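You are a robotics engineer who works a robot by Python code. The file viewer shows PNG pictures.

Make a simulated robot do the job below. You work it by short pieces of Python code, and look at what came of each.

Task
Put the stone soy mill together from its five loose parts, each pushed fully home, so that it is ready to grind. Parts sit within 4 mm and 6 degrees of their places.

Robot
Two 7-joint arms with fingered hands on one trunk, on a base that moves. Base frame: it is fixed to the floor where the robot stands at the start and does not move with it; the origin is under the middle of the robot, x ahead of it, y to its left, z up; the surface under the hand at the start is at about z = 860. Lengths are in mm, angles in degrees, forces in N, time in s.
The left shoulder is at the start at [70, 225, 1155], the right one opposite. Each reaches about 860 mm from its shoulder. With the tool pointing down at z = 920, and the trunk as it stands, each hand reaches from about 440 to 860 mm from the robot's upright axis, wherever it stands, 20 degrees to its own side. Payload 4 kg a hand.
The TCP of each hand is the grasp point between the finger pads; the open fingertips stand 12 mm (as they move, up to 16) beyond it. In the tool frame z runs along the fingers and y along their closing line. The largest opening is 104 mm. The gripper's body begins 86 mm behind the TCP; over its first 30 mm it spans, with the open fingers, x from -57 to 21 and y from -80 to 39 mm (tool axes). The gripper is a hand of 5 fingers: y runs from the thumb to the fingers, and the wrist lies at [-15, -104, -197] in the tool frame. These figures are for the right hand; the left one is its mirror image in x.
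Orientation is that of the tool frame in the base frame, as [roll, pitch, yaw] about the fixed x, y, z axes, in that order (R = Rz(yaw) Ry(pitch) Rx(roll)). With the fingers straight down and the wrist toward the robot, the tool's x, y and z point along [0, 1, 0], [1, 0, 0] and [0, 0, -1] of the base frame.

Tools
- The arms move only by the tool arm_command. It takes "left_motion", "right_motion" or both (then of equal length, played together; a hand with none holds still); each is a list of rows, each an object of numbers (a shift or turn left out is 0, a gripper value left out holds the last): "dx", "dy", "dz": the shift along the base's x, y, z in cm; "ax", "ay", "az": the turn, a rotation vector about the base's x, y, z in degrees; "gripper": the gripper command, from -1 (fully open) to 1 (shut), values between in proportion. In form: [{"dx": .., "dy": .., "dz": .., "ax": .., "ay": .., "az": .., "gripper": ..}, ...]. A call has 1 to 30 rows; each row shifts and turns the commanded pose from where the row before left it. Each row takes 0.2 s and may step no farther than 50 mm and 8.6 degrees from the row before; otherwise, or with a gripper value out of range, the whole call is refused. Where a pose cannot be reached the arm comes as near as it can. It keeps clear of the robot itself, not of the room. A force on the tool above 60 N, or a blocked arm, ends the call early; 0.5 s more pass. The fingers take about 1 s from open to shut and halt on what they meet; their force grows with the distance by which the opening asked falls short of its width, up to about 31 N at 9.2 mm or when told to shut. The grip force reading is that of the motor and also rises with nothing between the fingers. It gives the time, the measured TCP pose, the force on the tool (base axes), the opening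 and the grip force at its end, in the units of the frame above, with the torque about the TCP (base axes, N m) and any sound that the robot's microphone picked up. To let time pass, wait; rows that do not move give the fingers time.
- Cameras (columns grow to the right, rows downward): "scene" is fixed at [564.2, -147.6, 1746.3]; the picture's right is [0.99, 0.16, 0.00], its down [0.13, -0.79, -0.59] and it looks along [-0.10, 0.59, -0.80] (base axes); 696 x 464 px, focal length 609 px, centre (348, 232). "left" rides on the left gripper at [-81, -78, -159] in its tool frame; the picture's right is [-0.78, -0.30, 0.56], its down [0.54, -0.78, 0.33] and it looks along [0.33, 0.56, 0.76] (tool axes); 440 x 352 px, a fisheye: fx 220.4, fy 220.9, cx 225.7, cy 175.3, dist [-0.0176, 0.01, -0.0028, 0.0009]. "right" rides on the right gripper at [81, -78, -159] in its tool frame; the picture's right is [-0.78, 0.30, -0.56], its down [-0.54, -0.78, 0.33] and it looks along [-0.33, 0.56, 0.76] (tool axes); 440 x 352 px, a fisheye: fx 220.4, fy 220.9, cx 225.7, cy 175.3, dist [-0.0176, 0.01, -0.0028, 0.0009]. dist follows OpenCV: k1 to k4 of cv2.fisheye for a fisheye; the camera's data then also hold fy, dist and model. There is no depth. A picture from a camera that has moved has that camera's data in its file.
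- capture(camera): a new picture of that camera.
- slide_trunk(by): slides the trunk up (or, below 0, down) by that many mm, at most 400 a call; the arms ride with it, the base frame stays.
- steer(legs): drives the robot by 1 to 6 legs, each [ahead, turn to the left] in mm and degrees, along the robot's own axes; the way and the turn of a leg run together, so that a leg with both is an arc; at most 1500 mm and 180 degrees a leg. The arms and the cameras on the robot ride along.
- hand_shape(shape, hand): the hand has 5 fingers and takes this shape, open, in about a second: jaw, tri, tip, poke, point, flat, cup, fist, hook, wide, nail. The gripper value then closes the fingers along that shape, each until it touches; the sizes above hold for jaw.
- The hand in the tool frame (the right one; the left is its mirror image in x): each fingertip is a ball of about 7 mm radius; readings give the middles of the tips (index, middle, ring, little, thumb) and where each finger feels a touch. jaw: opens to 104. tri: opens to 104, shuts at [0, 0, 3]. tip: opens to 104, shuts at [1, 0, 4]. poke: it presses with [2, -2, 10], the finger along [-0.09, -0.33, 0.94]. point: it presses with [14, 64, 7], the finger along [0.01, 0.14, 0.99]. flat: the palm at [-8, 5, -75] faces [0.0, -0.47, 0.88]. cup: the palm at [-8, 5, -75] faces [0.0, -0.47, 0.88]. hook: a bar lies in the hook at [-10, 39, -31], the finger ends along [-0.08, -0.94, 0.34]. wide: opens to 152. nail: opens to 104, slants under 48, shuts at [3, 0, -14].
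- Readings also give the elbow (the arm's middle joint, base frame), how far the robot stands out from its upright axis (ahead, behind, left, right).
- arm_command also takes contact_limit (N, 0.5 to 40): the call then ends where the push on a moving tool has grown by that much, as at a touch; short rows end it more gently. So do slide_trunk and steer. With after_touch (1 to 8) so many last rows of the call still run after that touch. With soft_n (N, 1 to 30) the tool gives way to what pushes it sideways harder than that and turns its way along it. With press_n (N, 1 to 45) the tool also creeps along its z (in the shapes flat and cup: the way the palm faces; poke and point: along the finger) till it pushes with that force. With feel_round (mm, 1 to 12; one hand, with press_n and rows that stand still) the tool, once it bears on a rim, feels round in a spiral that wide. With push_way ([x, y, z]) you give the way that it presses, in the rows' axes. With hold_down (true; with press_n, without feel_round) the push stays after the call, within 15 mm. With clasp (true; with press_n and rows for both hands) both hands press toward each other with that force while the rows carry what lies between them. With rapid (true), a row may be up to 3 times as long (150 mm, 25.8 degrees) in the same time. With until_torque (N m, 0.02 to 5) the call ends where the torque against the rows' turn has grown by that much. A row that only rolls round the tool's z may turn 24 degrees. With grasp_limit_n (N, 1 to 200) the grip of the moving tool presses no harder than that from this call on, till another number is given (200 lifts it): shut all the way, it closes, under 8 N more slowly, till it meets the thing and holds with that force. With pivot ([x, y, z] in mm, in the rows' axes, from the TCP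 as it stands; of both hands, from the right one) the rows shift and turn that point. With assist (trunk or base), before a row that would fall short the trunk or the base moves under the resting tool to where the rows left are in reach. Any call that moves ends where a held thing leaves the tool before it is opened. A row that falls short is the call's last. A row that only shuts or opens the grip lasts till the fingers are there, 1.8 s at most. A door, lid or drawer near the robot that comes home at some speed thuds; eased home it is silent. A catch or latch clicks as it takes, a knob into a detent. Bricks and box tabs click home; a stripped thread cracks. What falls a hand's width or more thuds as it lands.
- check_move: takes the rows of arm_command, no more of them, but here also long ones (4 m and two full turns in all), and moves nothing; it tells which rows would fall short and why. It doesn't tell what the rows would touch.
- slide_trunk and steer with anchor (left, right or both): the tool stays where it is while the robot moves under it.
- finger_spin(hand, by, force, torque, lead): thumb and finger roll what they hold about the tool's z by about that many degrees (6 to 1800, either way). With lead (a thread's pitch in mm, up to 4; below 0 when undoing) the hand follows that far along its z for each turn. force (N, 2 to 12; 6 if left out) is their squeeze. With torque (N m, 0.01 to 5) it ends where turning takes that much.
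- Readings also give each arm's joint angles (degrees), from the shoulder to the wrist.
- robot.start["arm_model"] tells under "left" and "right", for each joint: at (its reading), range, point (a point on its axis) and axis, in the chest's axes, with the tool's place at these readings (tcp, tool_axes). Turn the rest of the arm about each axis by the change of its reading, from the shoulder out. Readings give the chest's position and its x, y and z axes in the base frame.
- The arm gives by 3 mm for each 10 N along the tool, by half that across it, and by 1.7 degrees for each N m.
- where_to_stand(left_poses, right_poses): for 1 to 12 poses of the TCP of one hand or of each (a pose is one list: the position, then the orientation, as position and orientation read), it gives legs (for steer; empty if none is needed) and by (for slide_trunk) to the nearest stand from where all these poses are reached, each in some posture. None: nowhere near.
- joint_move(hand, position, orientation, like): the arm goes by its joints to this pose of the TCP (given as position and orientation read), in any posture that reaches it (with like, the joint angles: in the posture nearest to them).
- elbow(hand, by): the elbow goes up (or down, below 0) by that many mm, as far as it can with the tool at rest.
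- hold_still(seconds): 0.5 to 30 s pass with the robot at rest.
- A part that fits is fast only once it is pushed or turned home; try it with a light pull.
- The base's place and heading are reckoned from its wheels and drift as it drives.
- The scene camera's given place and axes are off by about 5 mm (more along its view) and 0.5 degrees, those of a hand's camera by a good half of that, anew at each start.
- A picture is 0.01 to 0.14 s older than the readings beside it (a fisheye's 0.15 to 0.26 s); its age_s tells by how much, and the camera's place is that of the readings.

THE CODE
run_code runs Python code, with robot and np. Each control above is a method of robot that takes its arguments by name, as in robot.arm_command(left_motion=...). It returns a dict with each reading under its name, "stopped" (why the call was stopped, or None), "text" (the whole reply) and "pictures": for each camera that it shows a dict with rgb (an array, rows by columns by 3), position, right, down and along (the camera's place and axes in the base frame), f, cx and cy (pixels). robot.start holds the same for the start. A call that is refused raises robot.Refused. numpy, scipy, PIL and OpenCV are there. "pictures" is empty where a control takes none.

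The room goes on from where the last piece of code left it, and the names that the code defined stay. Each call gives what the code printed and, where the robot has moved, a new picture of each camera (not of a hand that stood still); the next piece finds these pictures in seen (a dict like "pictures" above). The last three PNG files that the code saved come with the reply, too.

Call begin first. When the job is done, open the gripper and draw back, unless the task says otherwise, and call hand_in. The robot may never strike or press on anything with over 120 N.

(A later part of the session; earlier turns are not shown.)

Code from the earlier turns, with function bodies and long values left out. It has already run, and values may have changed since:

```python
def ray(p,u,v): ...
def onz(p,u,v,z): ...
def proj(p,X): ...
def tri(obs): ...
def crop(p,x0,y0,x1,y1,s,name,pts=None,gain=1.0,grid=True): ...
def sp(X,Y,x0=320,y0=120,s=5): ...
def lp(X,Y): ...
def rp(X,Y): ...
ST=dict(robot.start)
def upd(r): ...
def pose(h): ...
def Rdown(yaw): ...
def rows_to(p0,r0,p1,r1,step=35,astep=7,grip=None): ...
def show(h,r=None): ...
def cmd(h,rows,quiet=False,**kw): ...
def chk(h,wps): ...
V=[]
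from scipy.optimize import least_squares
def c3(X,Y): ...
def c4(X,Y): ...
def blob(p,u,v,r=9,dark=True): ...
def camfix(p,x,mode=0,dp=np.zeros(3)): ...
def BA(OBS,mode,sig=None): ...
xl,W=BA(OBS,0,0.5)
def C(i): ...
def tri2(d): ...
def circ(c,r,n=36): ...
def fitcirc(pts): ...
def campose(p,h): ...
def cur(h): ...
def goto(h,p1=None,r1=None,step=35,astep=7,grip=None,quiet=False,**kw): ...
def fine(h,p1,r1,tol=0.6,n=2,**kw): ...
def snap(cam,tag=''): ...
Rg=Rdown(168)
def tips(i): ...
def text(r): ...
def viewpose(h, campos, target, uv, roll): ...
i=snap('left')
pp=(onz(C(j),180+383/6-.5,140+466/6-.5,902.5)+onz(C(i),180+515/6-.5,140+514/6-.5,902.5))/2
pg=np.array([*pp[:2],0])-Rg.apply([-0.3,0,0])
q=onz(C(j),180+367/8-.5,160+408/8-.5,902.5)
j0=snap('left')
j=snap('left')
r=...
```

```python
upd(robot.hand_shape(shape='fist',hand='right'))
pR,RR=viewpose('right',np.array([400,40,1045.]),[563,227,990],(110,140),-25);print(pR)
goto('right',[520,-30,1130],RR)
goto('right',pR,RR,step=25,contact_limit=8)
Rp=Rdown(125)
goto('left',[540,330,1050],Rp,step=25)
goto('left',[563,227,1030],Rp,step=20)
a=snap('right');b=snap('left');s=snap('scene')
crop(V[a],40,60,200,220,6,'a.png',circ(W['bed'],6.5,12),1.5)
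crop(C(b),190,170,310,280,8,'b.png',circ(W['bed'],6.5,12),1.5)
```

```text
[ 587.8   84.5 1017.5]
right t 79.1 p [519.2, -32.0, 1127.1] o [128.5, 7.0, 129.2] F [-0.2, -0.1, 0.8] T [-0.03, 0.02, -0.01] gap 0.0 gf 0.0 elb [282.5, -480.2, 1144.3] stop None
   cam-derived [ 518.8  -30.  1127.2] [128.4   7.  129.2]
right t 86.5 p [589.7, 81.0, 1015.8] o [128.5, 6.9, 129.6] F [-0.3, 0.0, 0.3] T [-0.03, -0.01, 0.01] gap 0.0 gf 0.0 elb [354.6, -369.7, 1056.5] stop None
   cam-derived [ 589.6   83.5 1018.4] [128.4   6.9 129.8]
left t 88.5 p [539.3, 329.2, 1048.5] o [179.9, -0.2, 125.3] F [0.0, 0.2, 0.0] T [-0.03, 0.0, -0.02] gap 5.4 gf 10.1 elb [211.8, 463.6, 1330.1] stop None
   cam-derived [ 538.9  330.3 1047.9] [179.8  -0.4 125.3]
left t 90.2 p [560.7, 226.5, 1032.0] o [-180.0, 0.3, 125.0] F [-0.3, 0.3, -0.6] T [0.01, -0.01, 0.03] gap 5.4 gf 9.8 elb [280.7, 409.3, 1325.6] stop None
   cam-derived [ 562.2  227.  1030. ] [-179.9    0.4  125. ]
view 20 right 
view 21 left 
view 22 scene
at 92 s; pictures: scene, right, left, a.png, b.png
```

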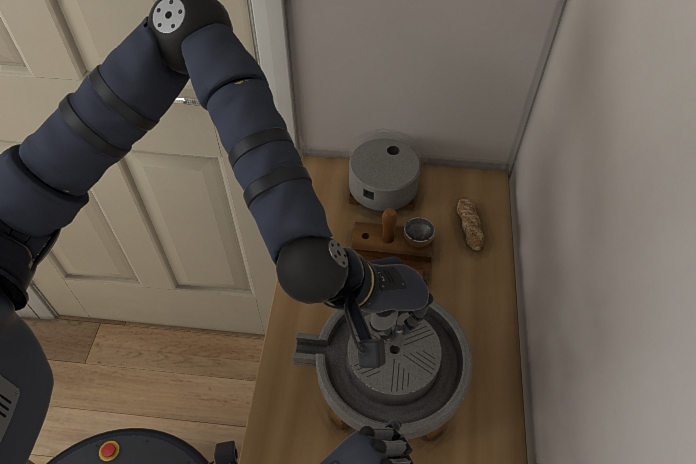

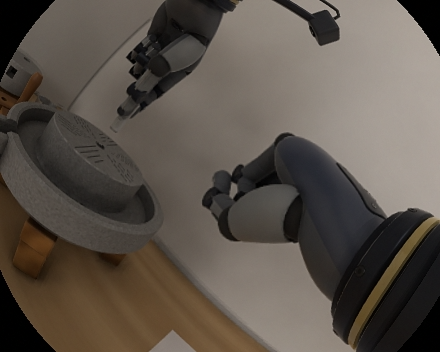

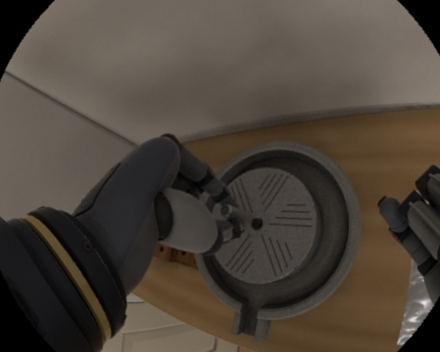

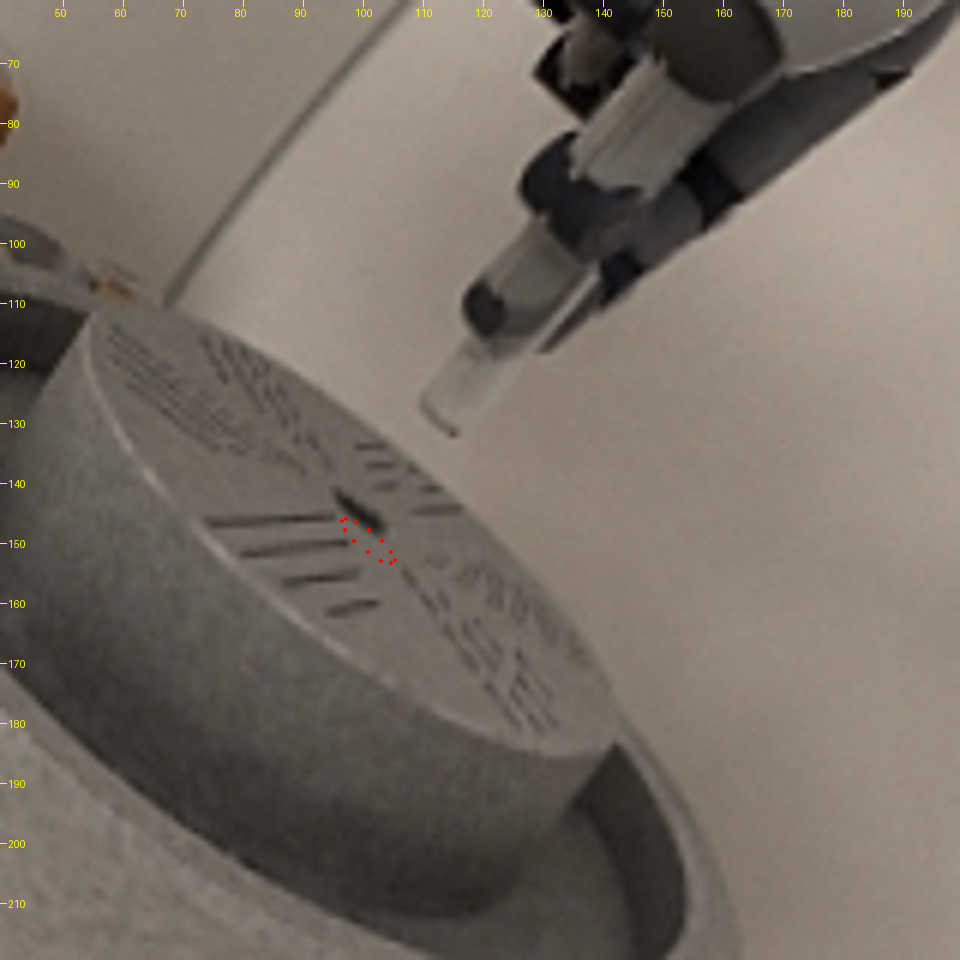

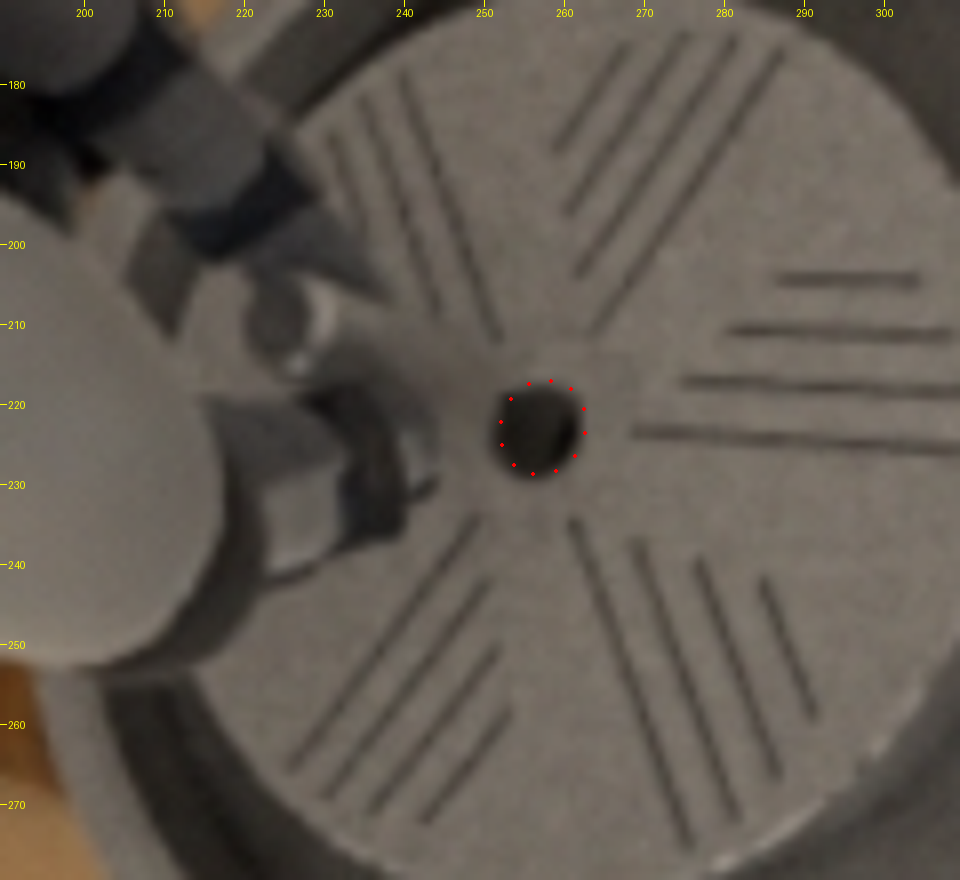

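```python
print(ST['left_fingertips'],ST.get('left_touch'))
hole_px=np.array([40+359/6-.5,60+511/6-.5])
def f(x): return np.concatenate([(proj(camfix(V[a],x),W['bed'])[0]-hole_px)/0.2,x[:3]/3,x[3:]/0.3])
xr=least_squares(f,np.zeros(6)).x;print(np.round(xr,2).tolist())
def C(i):
    return camfix(V[i],xl) if V[i]['cam']=='left' else camfix(V[i],xr) if V[i]['cam']=='right' else V[i]
def intool(i,X): return V[i]['R'].inv().apply(np.array(X)-V[i]['tcp'])
def fromtool(i,X): return V[i]['R'].apply(X)+V[i]['tcp']
bot,e=tri([(C(a),40+441/6-.5,60+414/6-.5),(C(b),245.3,217.3)]);print(bot,e,intool(b,bot))
top=onz(C(b),225.3,210.3,V[b]['tcp'][2]+8);print(top,intool(b,top))
pts=np.vstack([circ(W['bed'],6.5,16),circ(bot,6,16),circ((bot+top)/2,6,16),circ(top,6,16),circ(W['bed'],66,80)])
crop(C(a),85,95,145,160,14,'a.png',pts,1.5)
crop(C(b),210,190,275,240,14,'b.png',pts,1.5)
```

```text
[[-0.6, 11.1, 4.0], [7.9, -3.0, -58.9], [25.5, -4.4, -65.0], [36.7, -4.8, -71.6], [0.4, -9.8, 2.5]] [[-0.2, 7.5, 3.3], None, None, None, [0.1, -5.4, 3.0]]
[1.16, 4.49, 1.45, -0.18, 0.08, -0.1]
[565.3 228.7 999.1] [0.7, 0.7] [ 0.1  3.7 31. ]
[ 564.   227.2 1038.1] [-0.7  1.7 -8. ]
at 92 s; pictures: a.png, b.png
```

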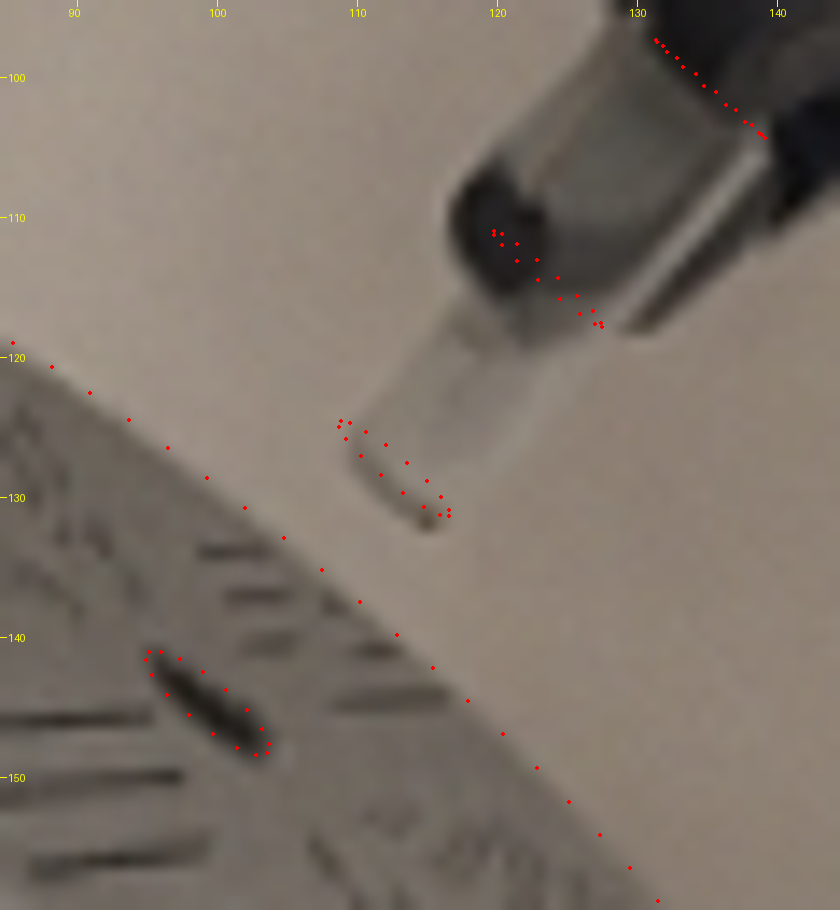

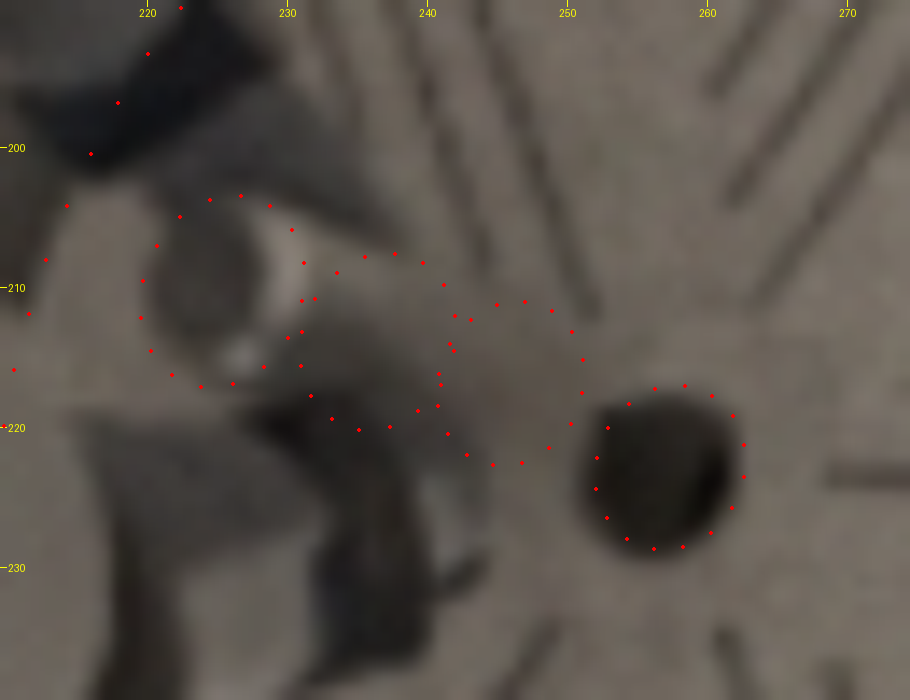

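```python
pinb=np.array([-0.2,3.0,31.5])
tgt=np.array([*W['bed'][:2],980.])-Rp.apply(pinb)
goto('left',tgt,Rp,step=6,contact_limit=3)
a=snap('right');b=snap('left')
bot=fromtool(b,pinb);print(bot)
pts=np.vstack([circ(W['bed'],6.5,16),circ(bot,6,16)])
crop(C(a),75,110,135,170,14,'a.png',pts,1.5)
crop(C(b),210,190,275,240,14,'b.png',pts,1.5)
```

```text
left t 92.9 p [559.8, 225.7, 1011.2] o [179.9, 0.3, 125.0] F [-0.1, 0.1, -0.5] T [0.01, -0.01, -0.01] gap 5.4 gf 10.0 elb [289.0, 406.2, 1321.8] stop None
   cam-derived [ 560.2  225.6 1011.8] [-179.9    0.4  124.9]
view 23 right 
view 24 left 
[563.1 227.  980. ]
at 94 s; pictures: scene, left, a.png, b.png
```

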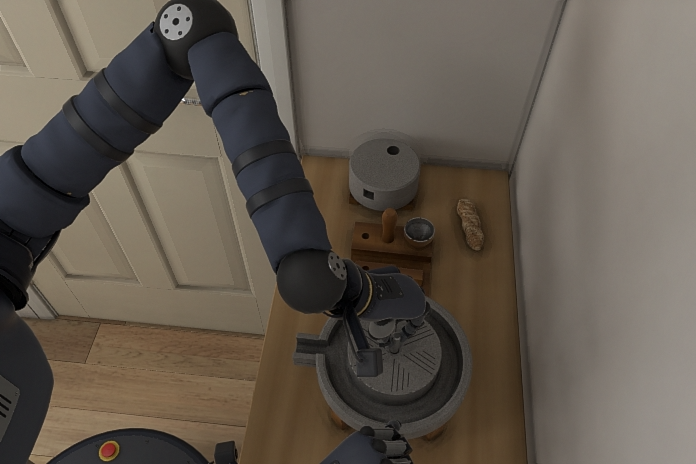

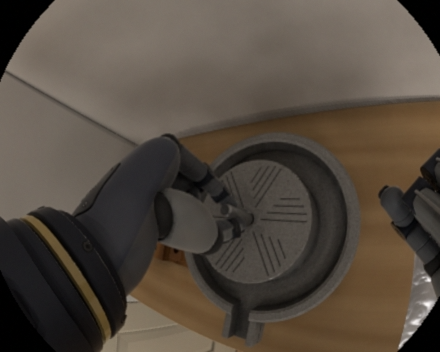

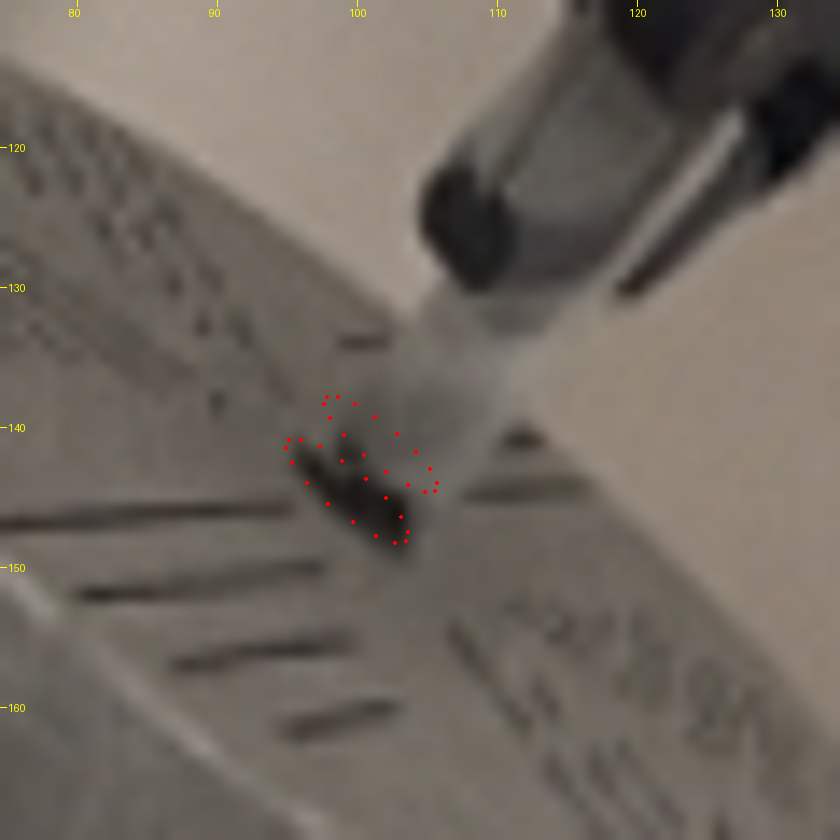

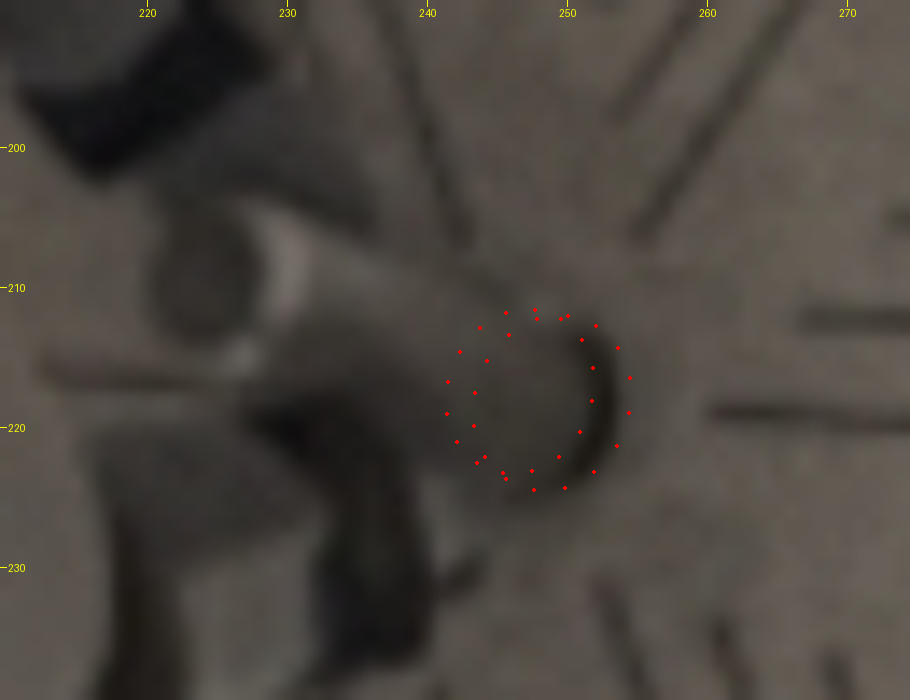

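```python
r=cmd('left',[dict(dx=-0.03,dy=0.03,dz=-0.1)]+[dict(dz=-0.12)]*12,contact_limit=3);text(r)
a=snap('right');b=snap('left')
bot=fromtool(b,pinb);print(V[b]['tcp'],bot)
pts=np.vstack([circ(W['bed'],6.5,16)])
crop(C(a),75,110,135,170,14,'a.png',pts,1.5)
crop(C(b),210,190,275,240,14,'b.png',pts,1.5)
```

```text
left t 96.9 p [559.8, 226.0, 998.8] o [-179.9, 0.3, 124.9] F [1.6, 0.8, -0.3] T [0.01, -0.03, -0.01] gap 5.4 gf 10.1 elb [289.7, 406.7, 1317.8] stop None
time_s: 96.9 | left_position: [559.8, 226.0, 998.8] | left_orientation: [-179.9, 0.3, 124.9] | left_contact_force: [1.6, 0.8, -0.3] | left_ft_torque: [0.01, -0.03, -0.01] | left_finger_gap: 5.4 | left_finger_force: 10.1 | left_fingertips: [[-0.6, 11.1, 4.0], [7.9, -3.0, -58.9], [25.5, -4.4, -65.0], [36.7, -4.8, -71.6], [0.4, -9.8, 2.5]] | left_touch: [[-0.4, 6.8, 4.0], -, -, -, [-0.5, -4.7, 3.3]]
view 25 right 
view 26 left 
[561.4 226.3 997.4] [564.1 227.7 965.9]
at 98 s; pictures: scene, left, a.png, b.png
```

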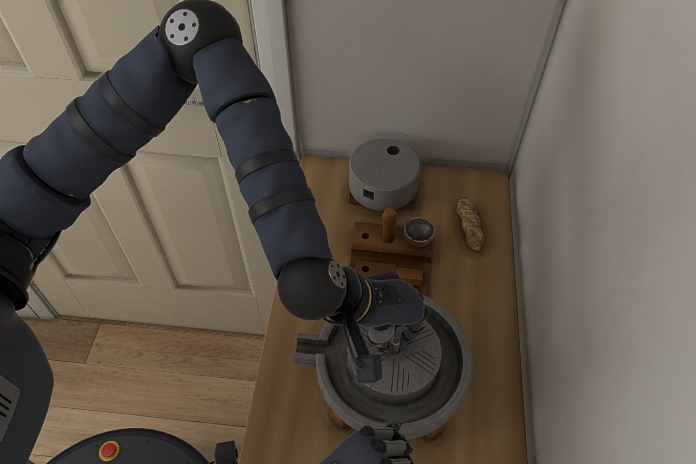

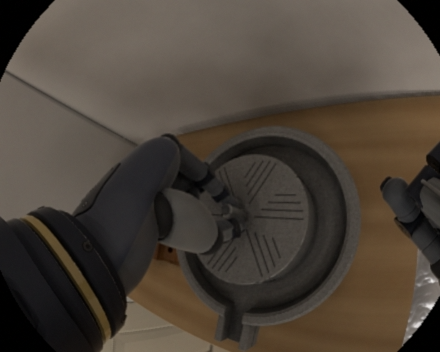

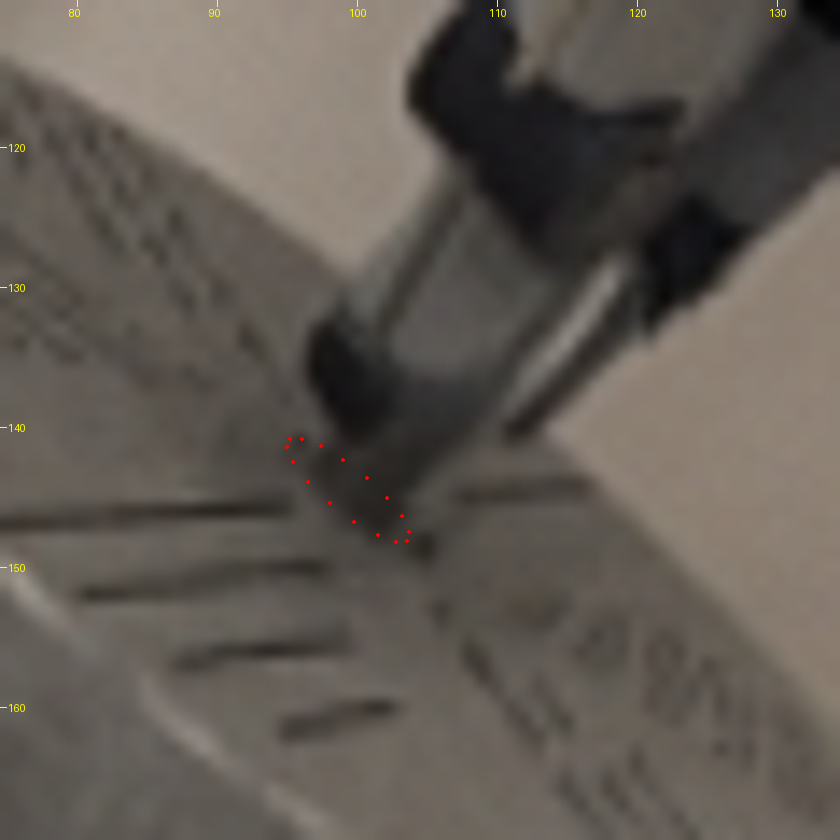

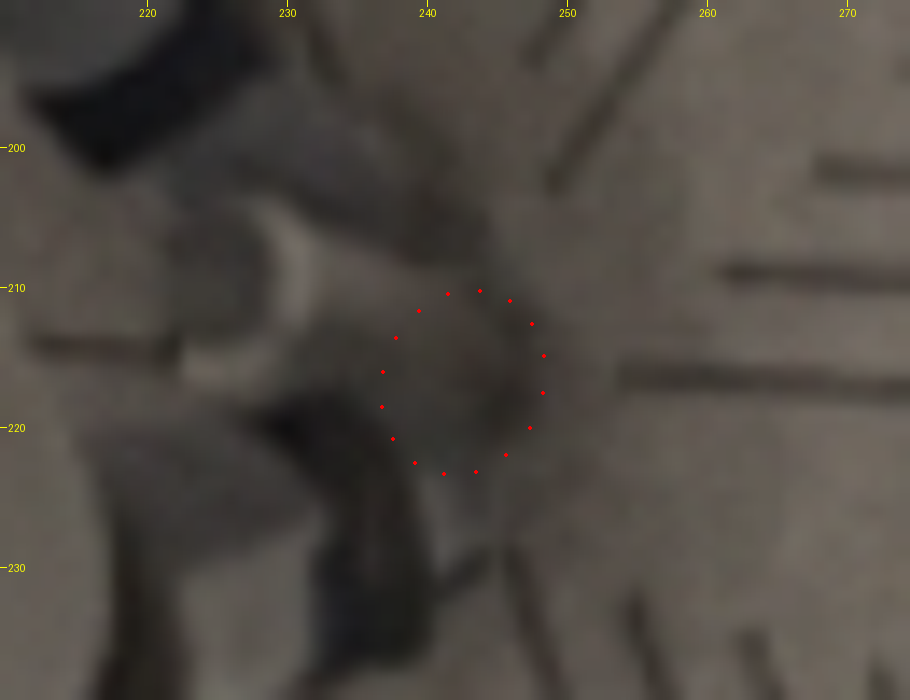

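```python
r=cmd('left',[dict(dz=-0.1)]*11,contact_limit=5);text(r)
b=snap('left');print(V[b]['tcp'],fromtool(b,pinb))
crop(C(b),210,190,275,240,14,'b.png',circ(W['bed'],6.5,16),1.5)
```

```text
left t 100.4 p [560.6, 226.3, 990.3] o [-180.0, 0.4, 124.9] F [1.7, 1.3, 0.9] T [0.0, -0.02, 0.0] gap 5.4 gf 10.3 elb [295.2, 404.0, 1315.7] stop stopped in row 10 (left hand): the force on the tool changed by as much as was asked; the commanded pose now lies on the row's line, as far along as the tool got
time_s: 100.4 | left_position: [560.6, 226.3, 990.3] | left_orientation: [-180.0, 0.4, 124.9] | left_contact_force: [1.7, 1.3, 0.9] | left_ft_torque: [0.0, -0.02, 0.0] | left_finger_gap: 5.4 | left_finger_force: 10.3 | left_fingertips: [[-1.1, 9.8, 4.1], [7.9, -3.0, -58.9], [25.5, -4.4, -65.0], [36.7, -4.8, -71.6], [-0.2, -11.2, 3.4]] | left_touch: [[-1.2, 6.5, 4.1], -, -, -, [-1.8, -5.6, 2.9]] | stopped in row 10 (left hand): the force on the tool changed by as much as was asked; the commanded pose now lies on the row's line, as far along as the tool got
view 27 left 
[561.1 225.8 990.1] [563.8 227.3 958.6]
at 101 s; pictures: scene, left, b.png
```

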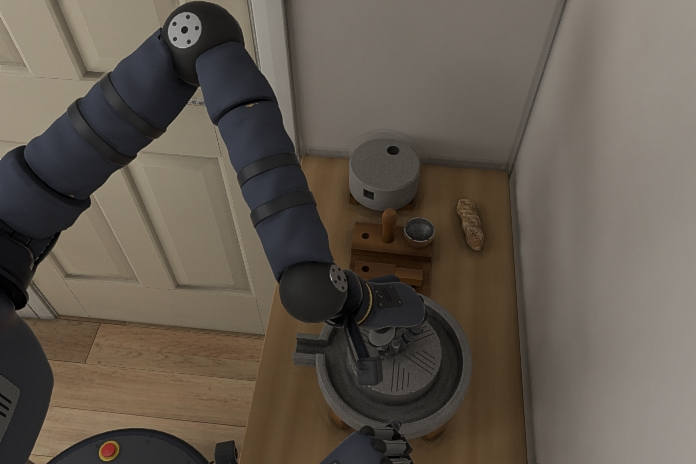

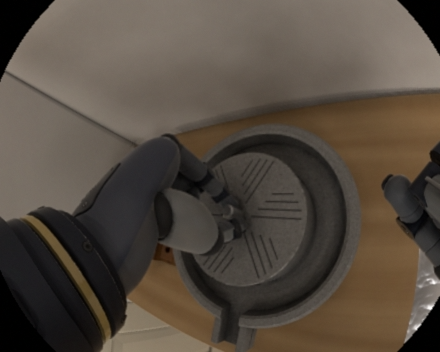

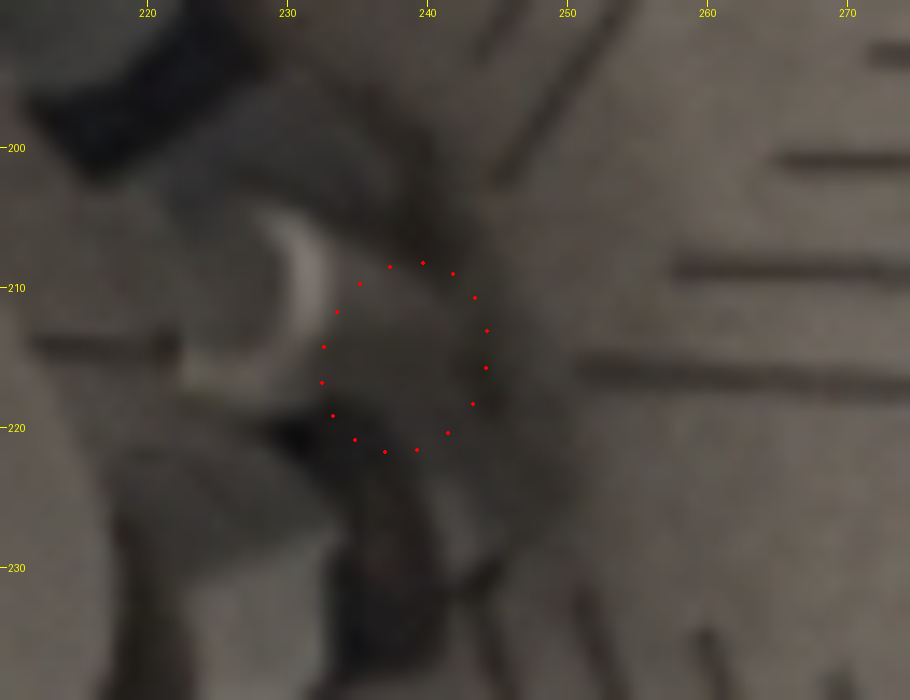

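```python
r=cmd('left',[dict(gripper=0.75,dz=0.1),dict(gripper=0.45,dz=0.1),dict()]);text(r)
goto('left',[562,226,1025],Rp,step=10,contact_limit=5)
a=snap('right');b=snap('left')
pts=np.vstack([circ(W['bed'],6.5,16),circ(W['bed']+[0,0,20],6,16)])
crop(C(a),75,110,135,170,14,'a.png',pts,1.5)
crop(C(b),210,190,275,240,14,'b.png',pts,1.5)
```

```text
left t 102.0 p [560.2, 223.8, 992.2] o [-179.9, 0.4, 124.9] F [-0.1, -0.1, 0.8] T [0.01, 0.03, 0.0] gap 23.6 gf 0.0 elb [297.1, 403.3, 1316.9] stop None
time_s: 102.0 | left_position: [560.2, 223.8, 992.2] | left_orientation: [-179.9, 0.4, 124.9] | left_contact_force: [-0.1, -0.1, 0.8] | left_ft_torque: [0.01, 0.03, 0.0] | left_finger_gap: 23.6 | left_finger_force: 0.0 | left_fingertips: [[0.3, 20.9, 4.5], [7.5, -4.0, -53.0], [25.4, -5.7, -61.9], [37.1, -7.0, -68.6], [0.6, -20.5, 3.4]]
left t 103.7 p [561.0, 226.7, 1025.4] o [180.0, 0.0, 125.4] F [-0.2, -0.6, 0.9] T [0.0, 0.03, 0.01] gap 27.2 gf 0.0 elb [285.7, 410.4, 1322.6] stop None
   cam-derived [ 561.9  226.  1024.1] [179.8  -0.1 125.4]
view 28 right 
view 29 left
at 105 s; pictures: scene, left, a.png, b.png
```

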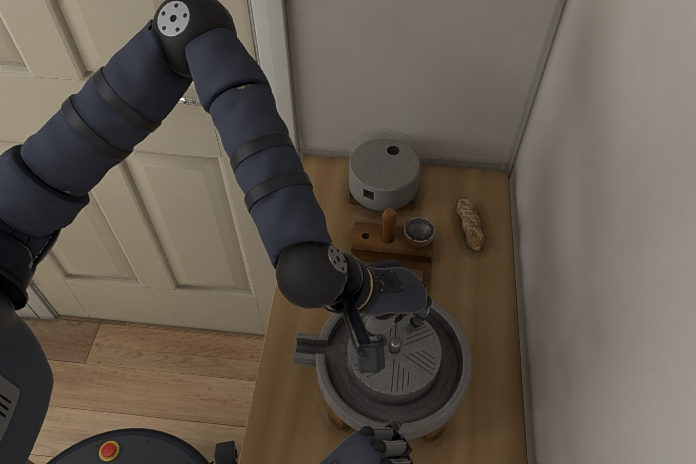

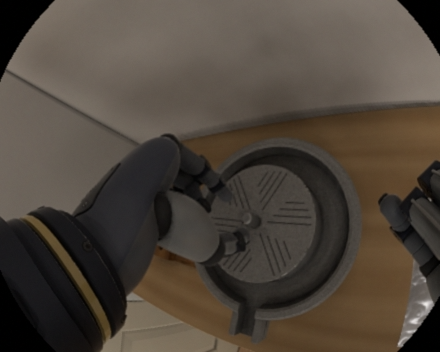

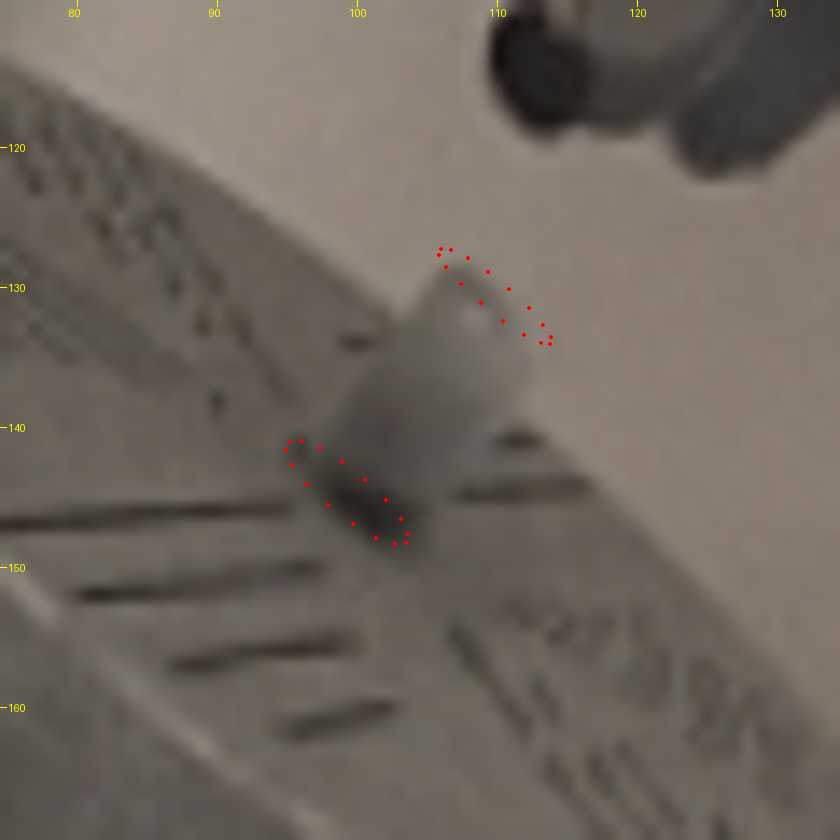

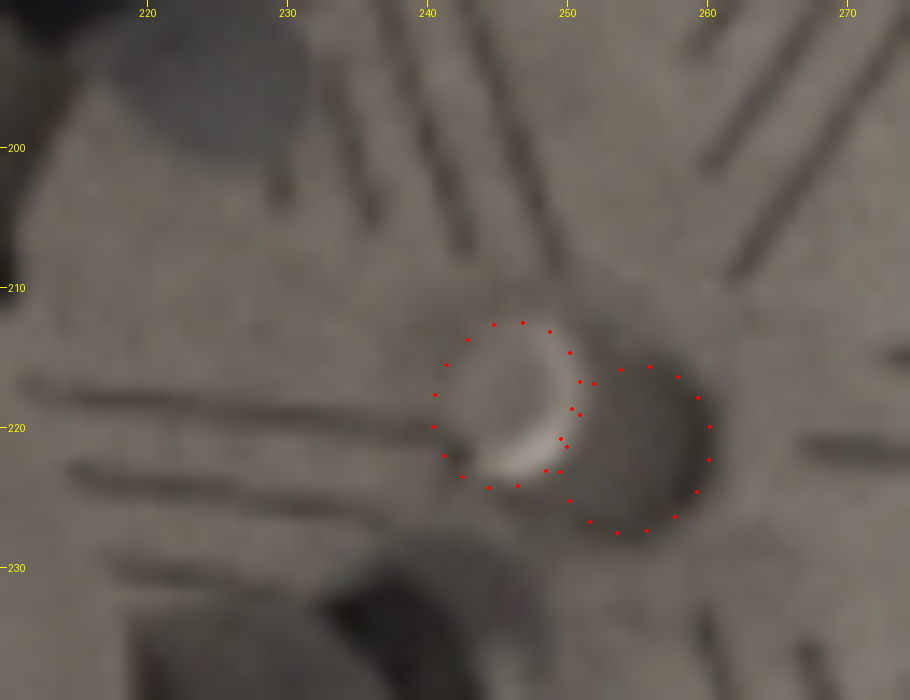

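```python
goto('left',[562,226,1040],Rp,step=15)
r=upd(robot.hand_shape(shape='poke',hand='left'));print(r['left_fingertips'])
tgt=np.array([*W['bed'][:2],1003.])-Rp.apply([-2,-2,10])
goto('left',tgt,Rp,step=10,contact_limit=3)
r=cmd('left',[dict(dz=-0.1)]*14,contact_limit=3);text(r);print(cur('left')[0])
r=cmd('left',[dict()]*8,press_n=18);text(r);print(cur('left')[0])
a=snap('right')
crop(C(a),75,110,135,170,14,'a.png',pts,1.5)
goto('left',tgt+[0,0,25],Rp,step=10)
a=snap('right')
crop(C(a),75,110,135,170,14,'b.png',pts,1.5)
```

```text
left t 105.5 p [561.5, 226.8, 1040.2] o [179.9, 0.1, 124.9] F [-1.0, -0.2, 0.2] T [-0.02, -0.02, 0.0] gap 27.2 gf 0.0 elb [282.1, 411.0, 1325.6] stop None
   cam-derived [ 561.4  226.8 1041.1] [180.   -0.1 124.8]
[[-3.0, -3.5, 1.4], [8.9, -2.7, -44.1], [24.9, -7.5, -49.2], [38.5, -8.8, -54.4], [-15.2, 5.6, -36.2]]
left t 108.7 p [563.0, 228.1, 1010.8] o [-180.0, 0.0, 124.9] F [0.1, 0.2, 0.7] T [-0.01, -0.03, 0.0] gap 0.0 gf 0.1 elb [289.1, 407.4, 1319.9] stop None
   cam-derived [ 564.3  229.6 1012.1] [179.8  -0.1 124.9]
left t 111.0 p [562.1, 229.0, 1005.8] o [179.9, 0.0, 124.9] F [0.0, -0.2, 2.1] T [0.0, -0.02, 0.01] gap 0.0 gf 0.1 elb [292.1, 407.9, 1319.7] stop stopped in row 9 (left hand): the force on the tool changed by as much as was asked; the commanded pose now lies on the row's line, as far along as the tool got
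time_s: 111.0 | left_position: [562.1, 229.0, 1005.8] | left_orientation: [179.9, 0.0, 124.9] | left_contact_force: [0.0, -0.2, 2.1] | left_ft_torque: [0.0, -0.02, 0.01] | left_finger_gap: 0.0 | left_finger_force: 0.1 | left_fingertips: [[-2.0, 1.7, 2.9], [8.8, -4.5, -47.1], [25.9, -7.7, -54.2], [38.0, -9.6, -61.0], [-5.7, -2.8, -40.8]] | left_touch: [[-2.2, 1.4, 9.2], -, -, -, -] | stopped in row 9 (left hand): the force on the tool changed by as much as was asked; the commanded pose now lies on the row's line, as far along as the tool got
[ 563.4  228.7 1007. ]
left t 112.7 p [561.2, 227.5, 1006.3] o [179.2, 0.3, 124.9] F [2.9, 3.1, 17.6] T [0.04, -0.05, 0.01] gap 0.0 gf 0.1 elb [290.7, 407.1, 1317.3] stop None
time_s: 112.7 | left_position: [561.2, 227.5, 1006.3] | left_orientation: [179.2, 0.3, 124.9] | left_contact_force: [2.9, 3.1, 17.6] | left_mean force: [1.93, 1.95, 14.46] | left_ft_torque: [0.04, -0.05, 0.01] | left_finger_gap: 0.0 | left_finger_force: 0.1 | left_fingertips: [[-2.0, 1.7, 2.9], [8.8, -4.5, -47.1], [25.9, -7.7, -54.2], [38.0, -9.6, -61.0], [-5.7, -2.8, -40.8]] | left_touch: [[-1.5, 0.9, 8.5], -, -, -, -]
[ 563.2  228.5 1006.4]
view 30 right 
left t 114.5 p [560.7, 228.0, 1027.0] o [-178.9, -0.6, 124.8] F [0.0, 0.2, 0.7] T [0.0, -0.01, -0.01] gap 0.0 gf 0.1 elb [282.9, 409.9, 1328.3] stop None
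   cam-derived [ 560.9  228.5 1027.4] [-179.1   -0.6  124.8]
view 31 right
at 115 s; pictures: scene, left, a.png, b.png
```

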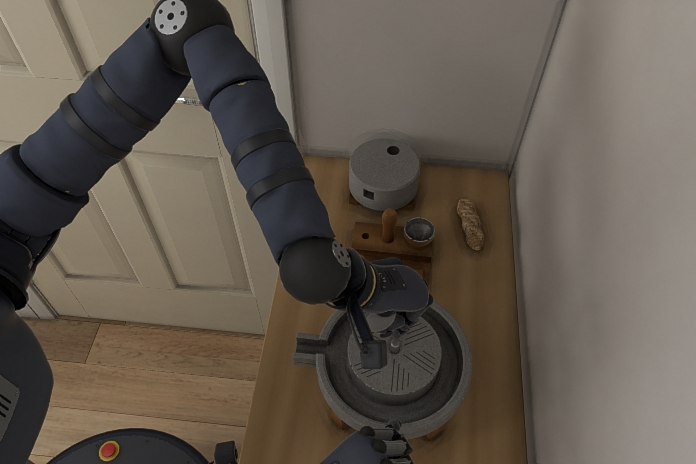

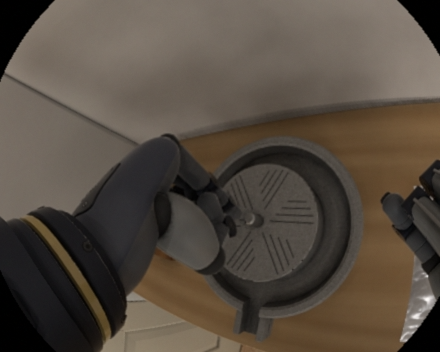

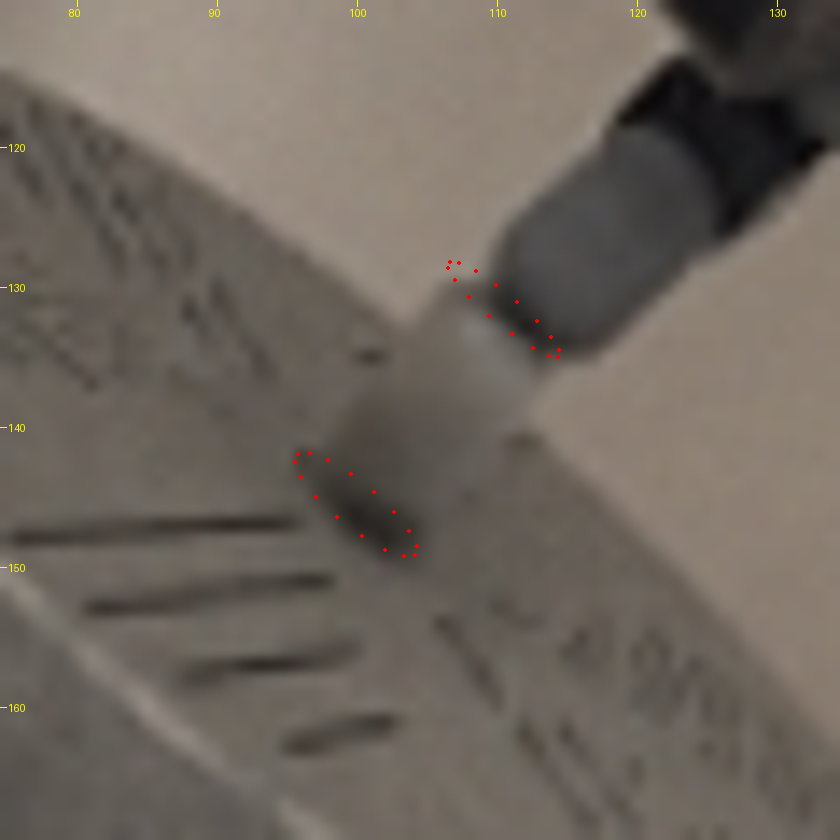

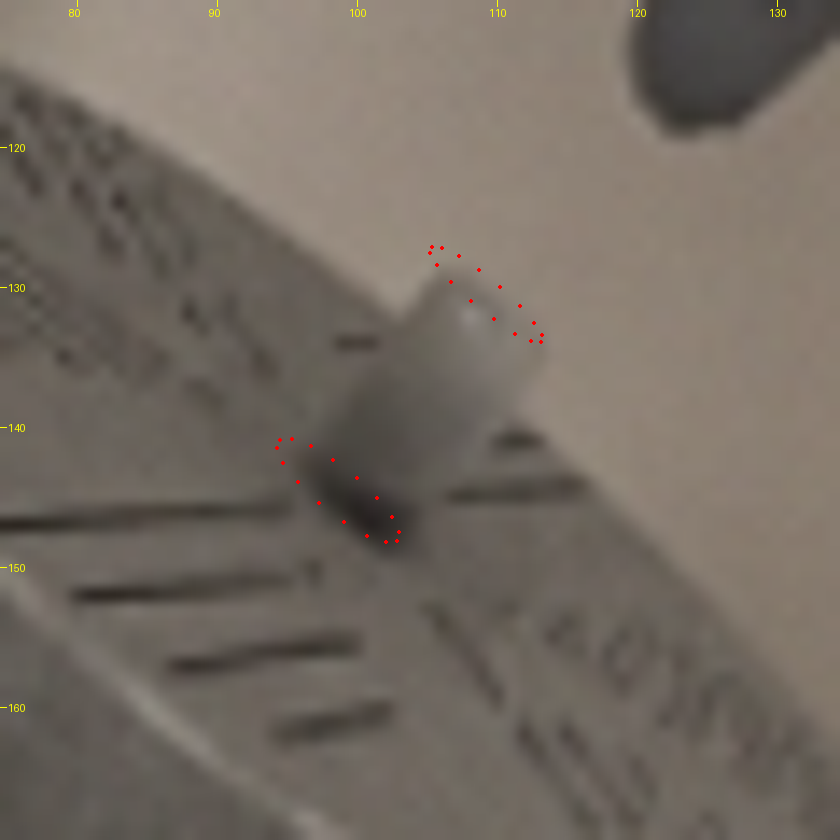

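```python
goto('left',[540,300,1070],Rdown(110))
r=upd(robot.hand_shape(shape='wide',hand='left'));print(r['left_fingertips'],r['left_finger_gap'])
Rs=Rdown(97)
goto('left',[520,480,1060],Rdown(110))
goto('left',[510,540,1010],Rdown(120),step=20,contact_limit=6)
i1=snap('left','stone')
goto('left',[530,570,1010],Rs,step=20,contact_limit=6)
i2=snap('left','stone')
pts=np.vstack([circ([499,607,938.5],62,60),circ([499,607,875],65,60)])
crop(C(i1),130,130,330,330,5,'a.png',pts,1.5)
crop(C(i2),150,150,350,350,5,'b.png',pts,1.5)
```

```text
left t 116.2 p [538.7, 299.3, 1070.4] o [-179.8, 0.2, 110.4] F [-0.7, -1.3, 0.8] T [0.0, 0.0, 0.0] gap 0.0 gf 0.1 elb [208.3, 488.7, 1305.3] stop None
   cam-derived [ 540.   300.4 1070.4] [-179.7    0.2  110.3]
[[-6.0, 80.5, -13.0], [10.9, 78.2, -11.5], [26.9, 74.8, -10.6], [47.2, 69.9, -29.2], [1.3, -80.1, -10.6]] 146.0
left t 118.8 p [517.8, 482.6, 1057.3] o [-179.7, 0.1, 110.0] F [-0.7, -0.2, 0.2] T [0.0, -0.01, 0.0] gap 151.5 gf 0.1 elb [118.4, 550.5, 1210.3] stop None
   cam-derived [ 517.9  483.  1056.5] [-179.7    0.1  110. ]
left t 122.3 p [511.5, 536.9, 1011.4] o [-179.9, 0.1, 120.0] F [0.6, -0.5, 0.5] T [0.01, -0.02, 0.01] gap 151.5 gf 0.0 elb [108.4, 547.6, 1184.7] stop None
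   cam-derived [ 511.3  537.6 1013.1] [180.  -0. 120.]
view 32 left stone
left t 124.7 p [530.4, 569.8, 1009.2] o [179.6, 0.1, 96.9] F [-0.3, -0.3, -0.5] T [-0.02, -0.01, 0.01] gap 151.5 gf 0.1 elb [110.6, 550.4, 1187.7] stop None
   cam-derived [ 531.2  569.3 1008.6] [179.7   0.   97.1]
view 33 left stone
at 125 s; pictures: scene, left, a.png, b.png
```

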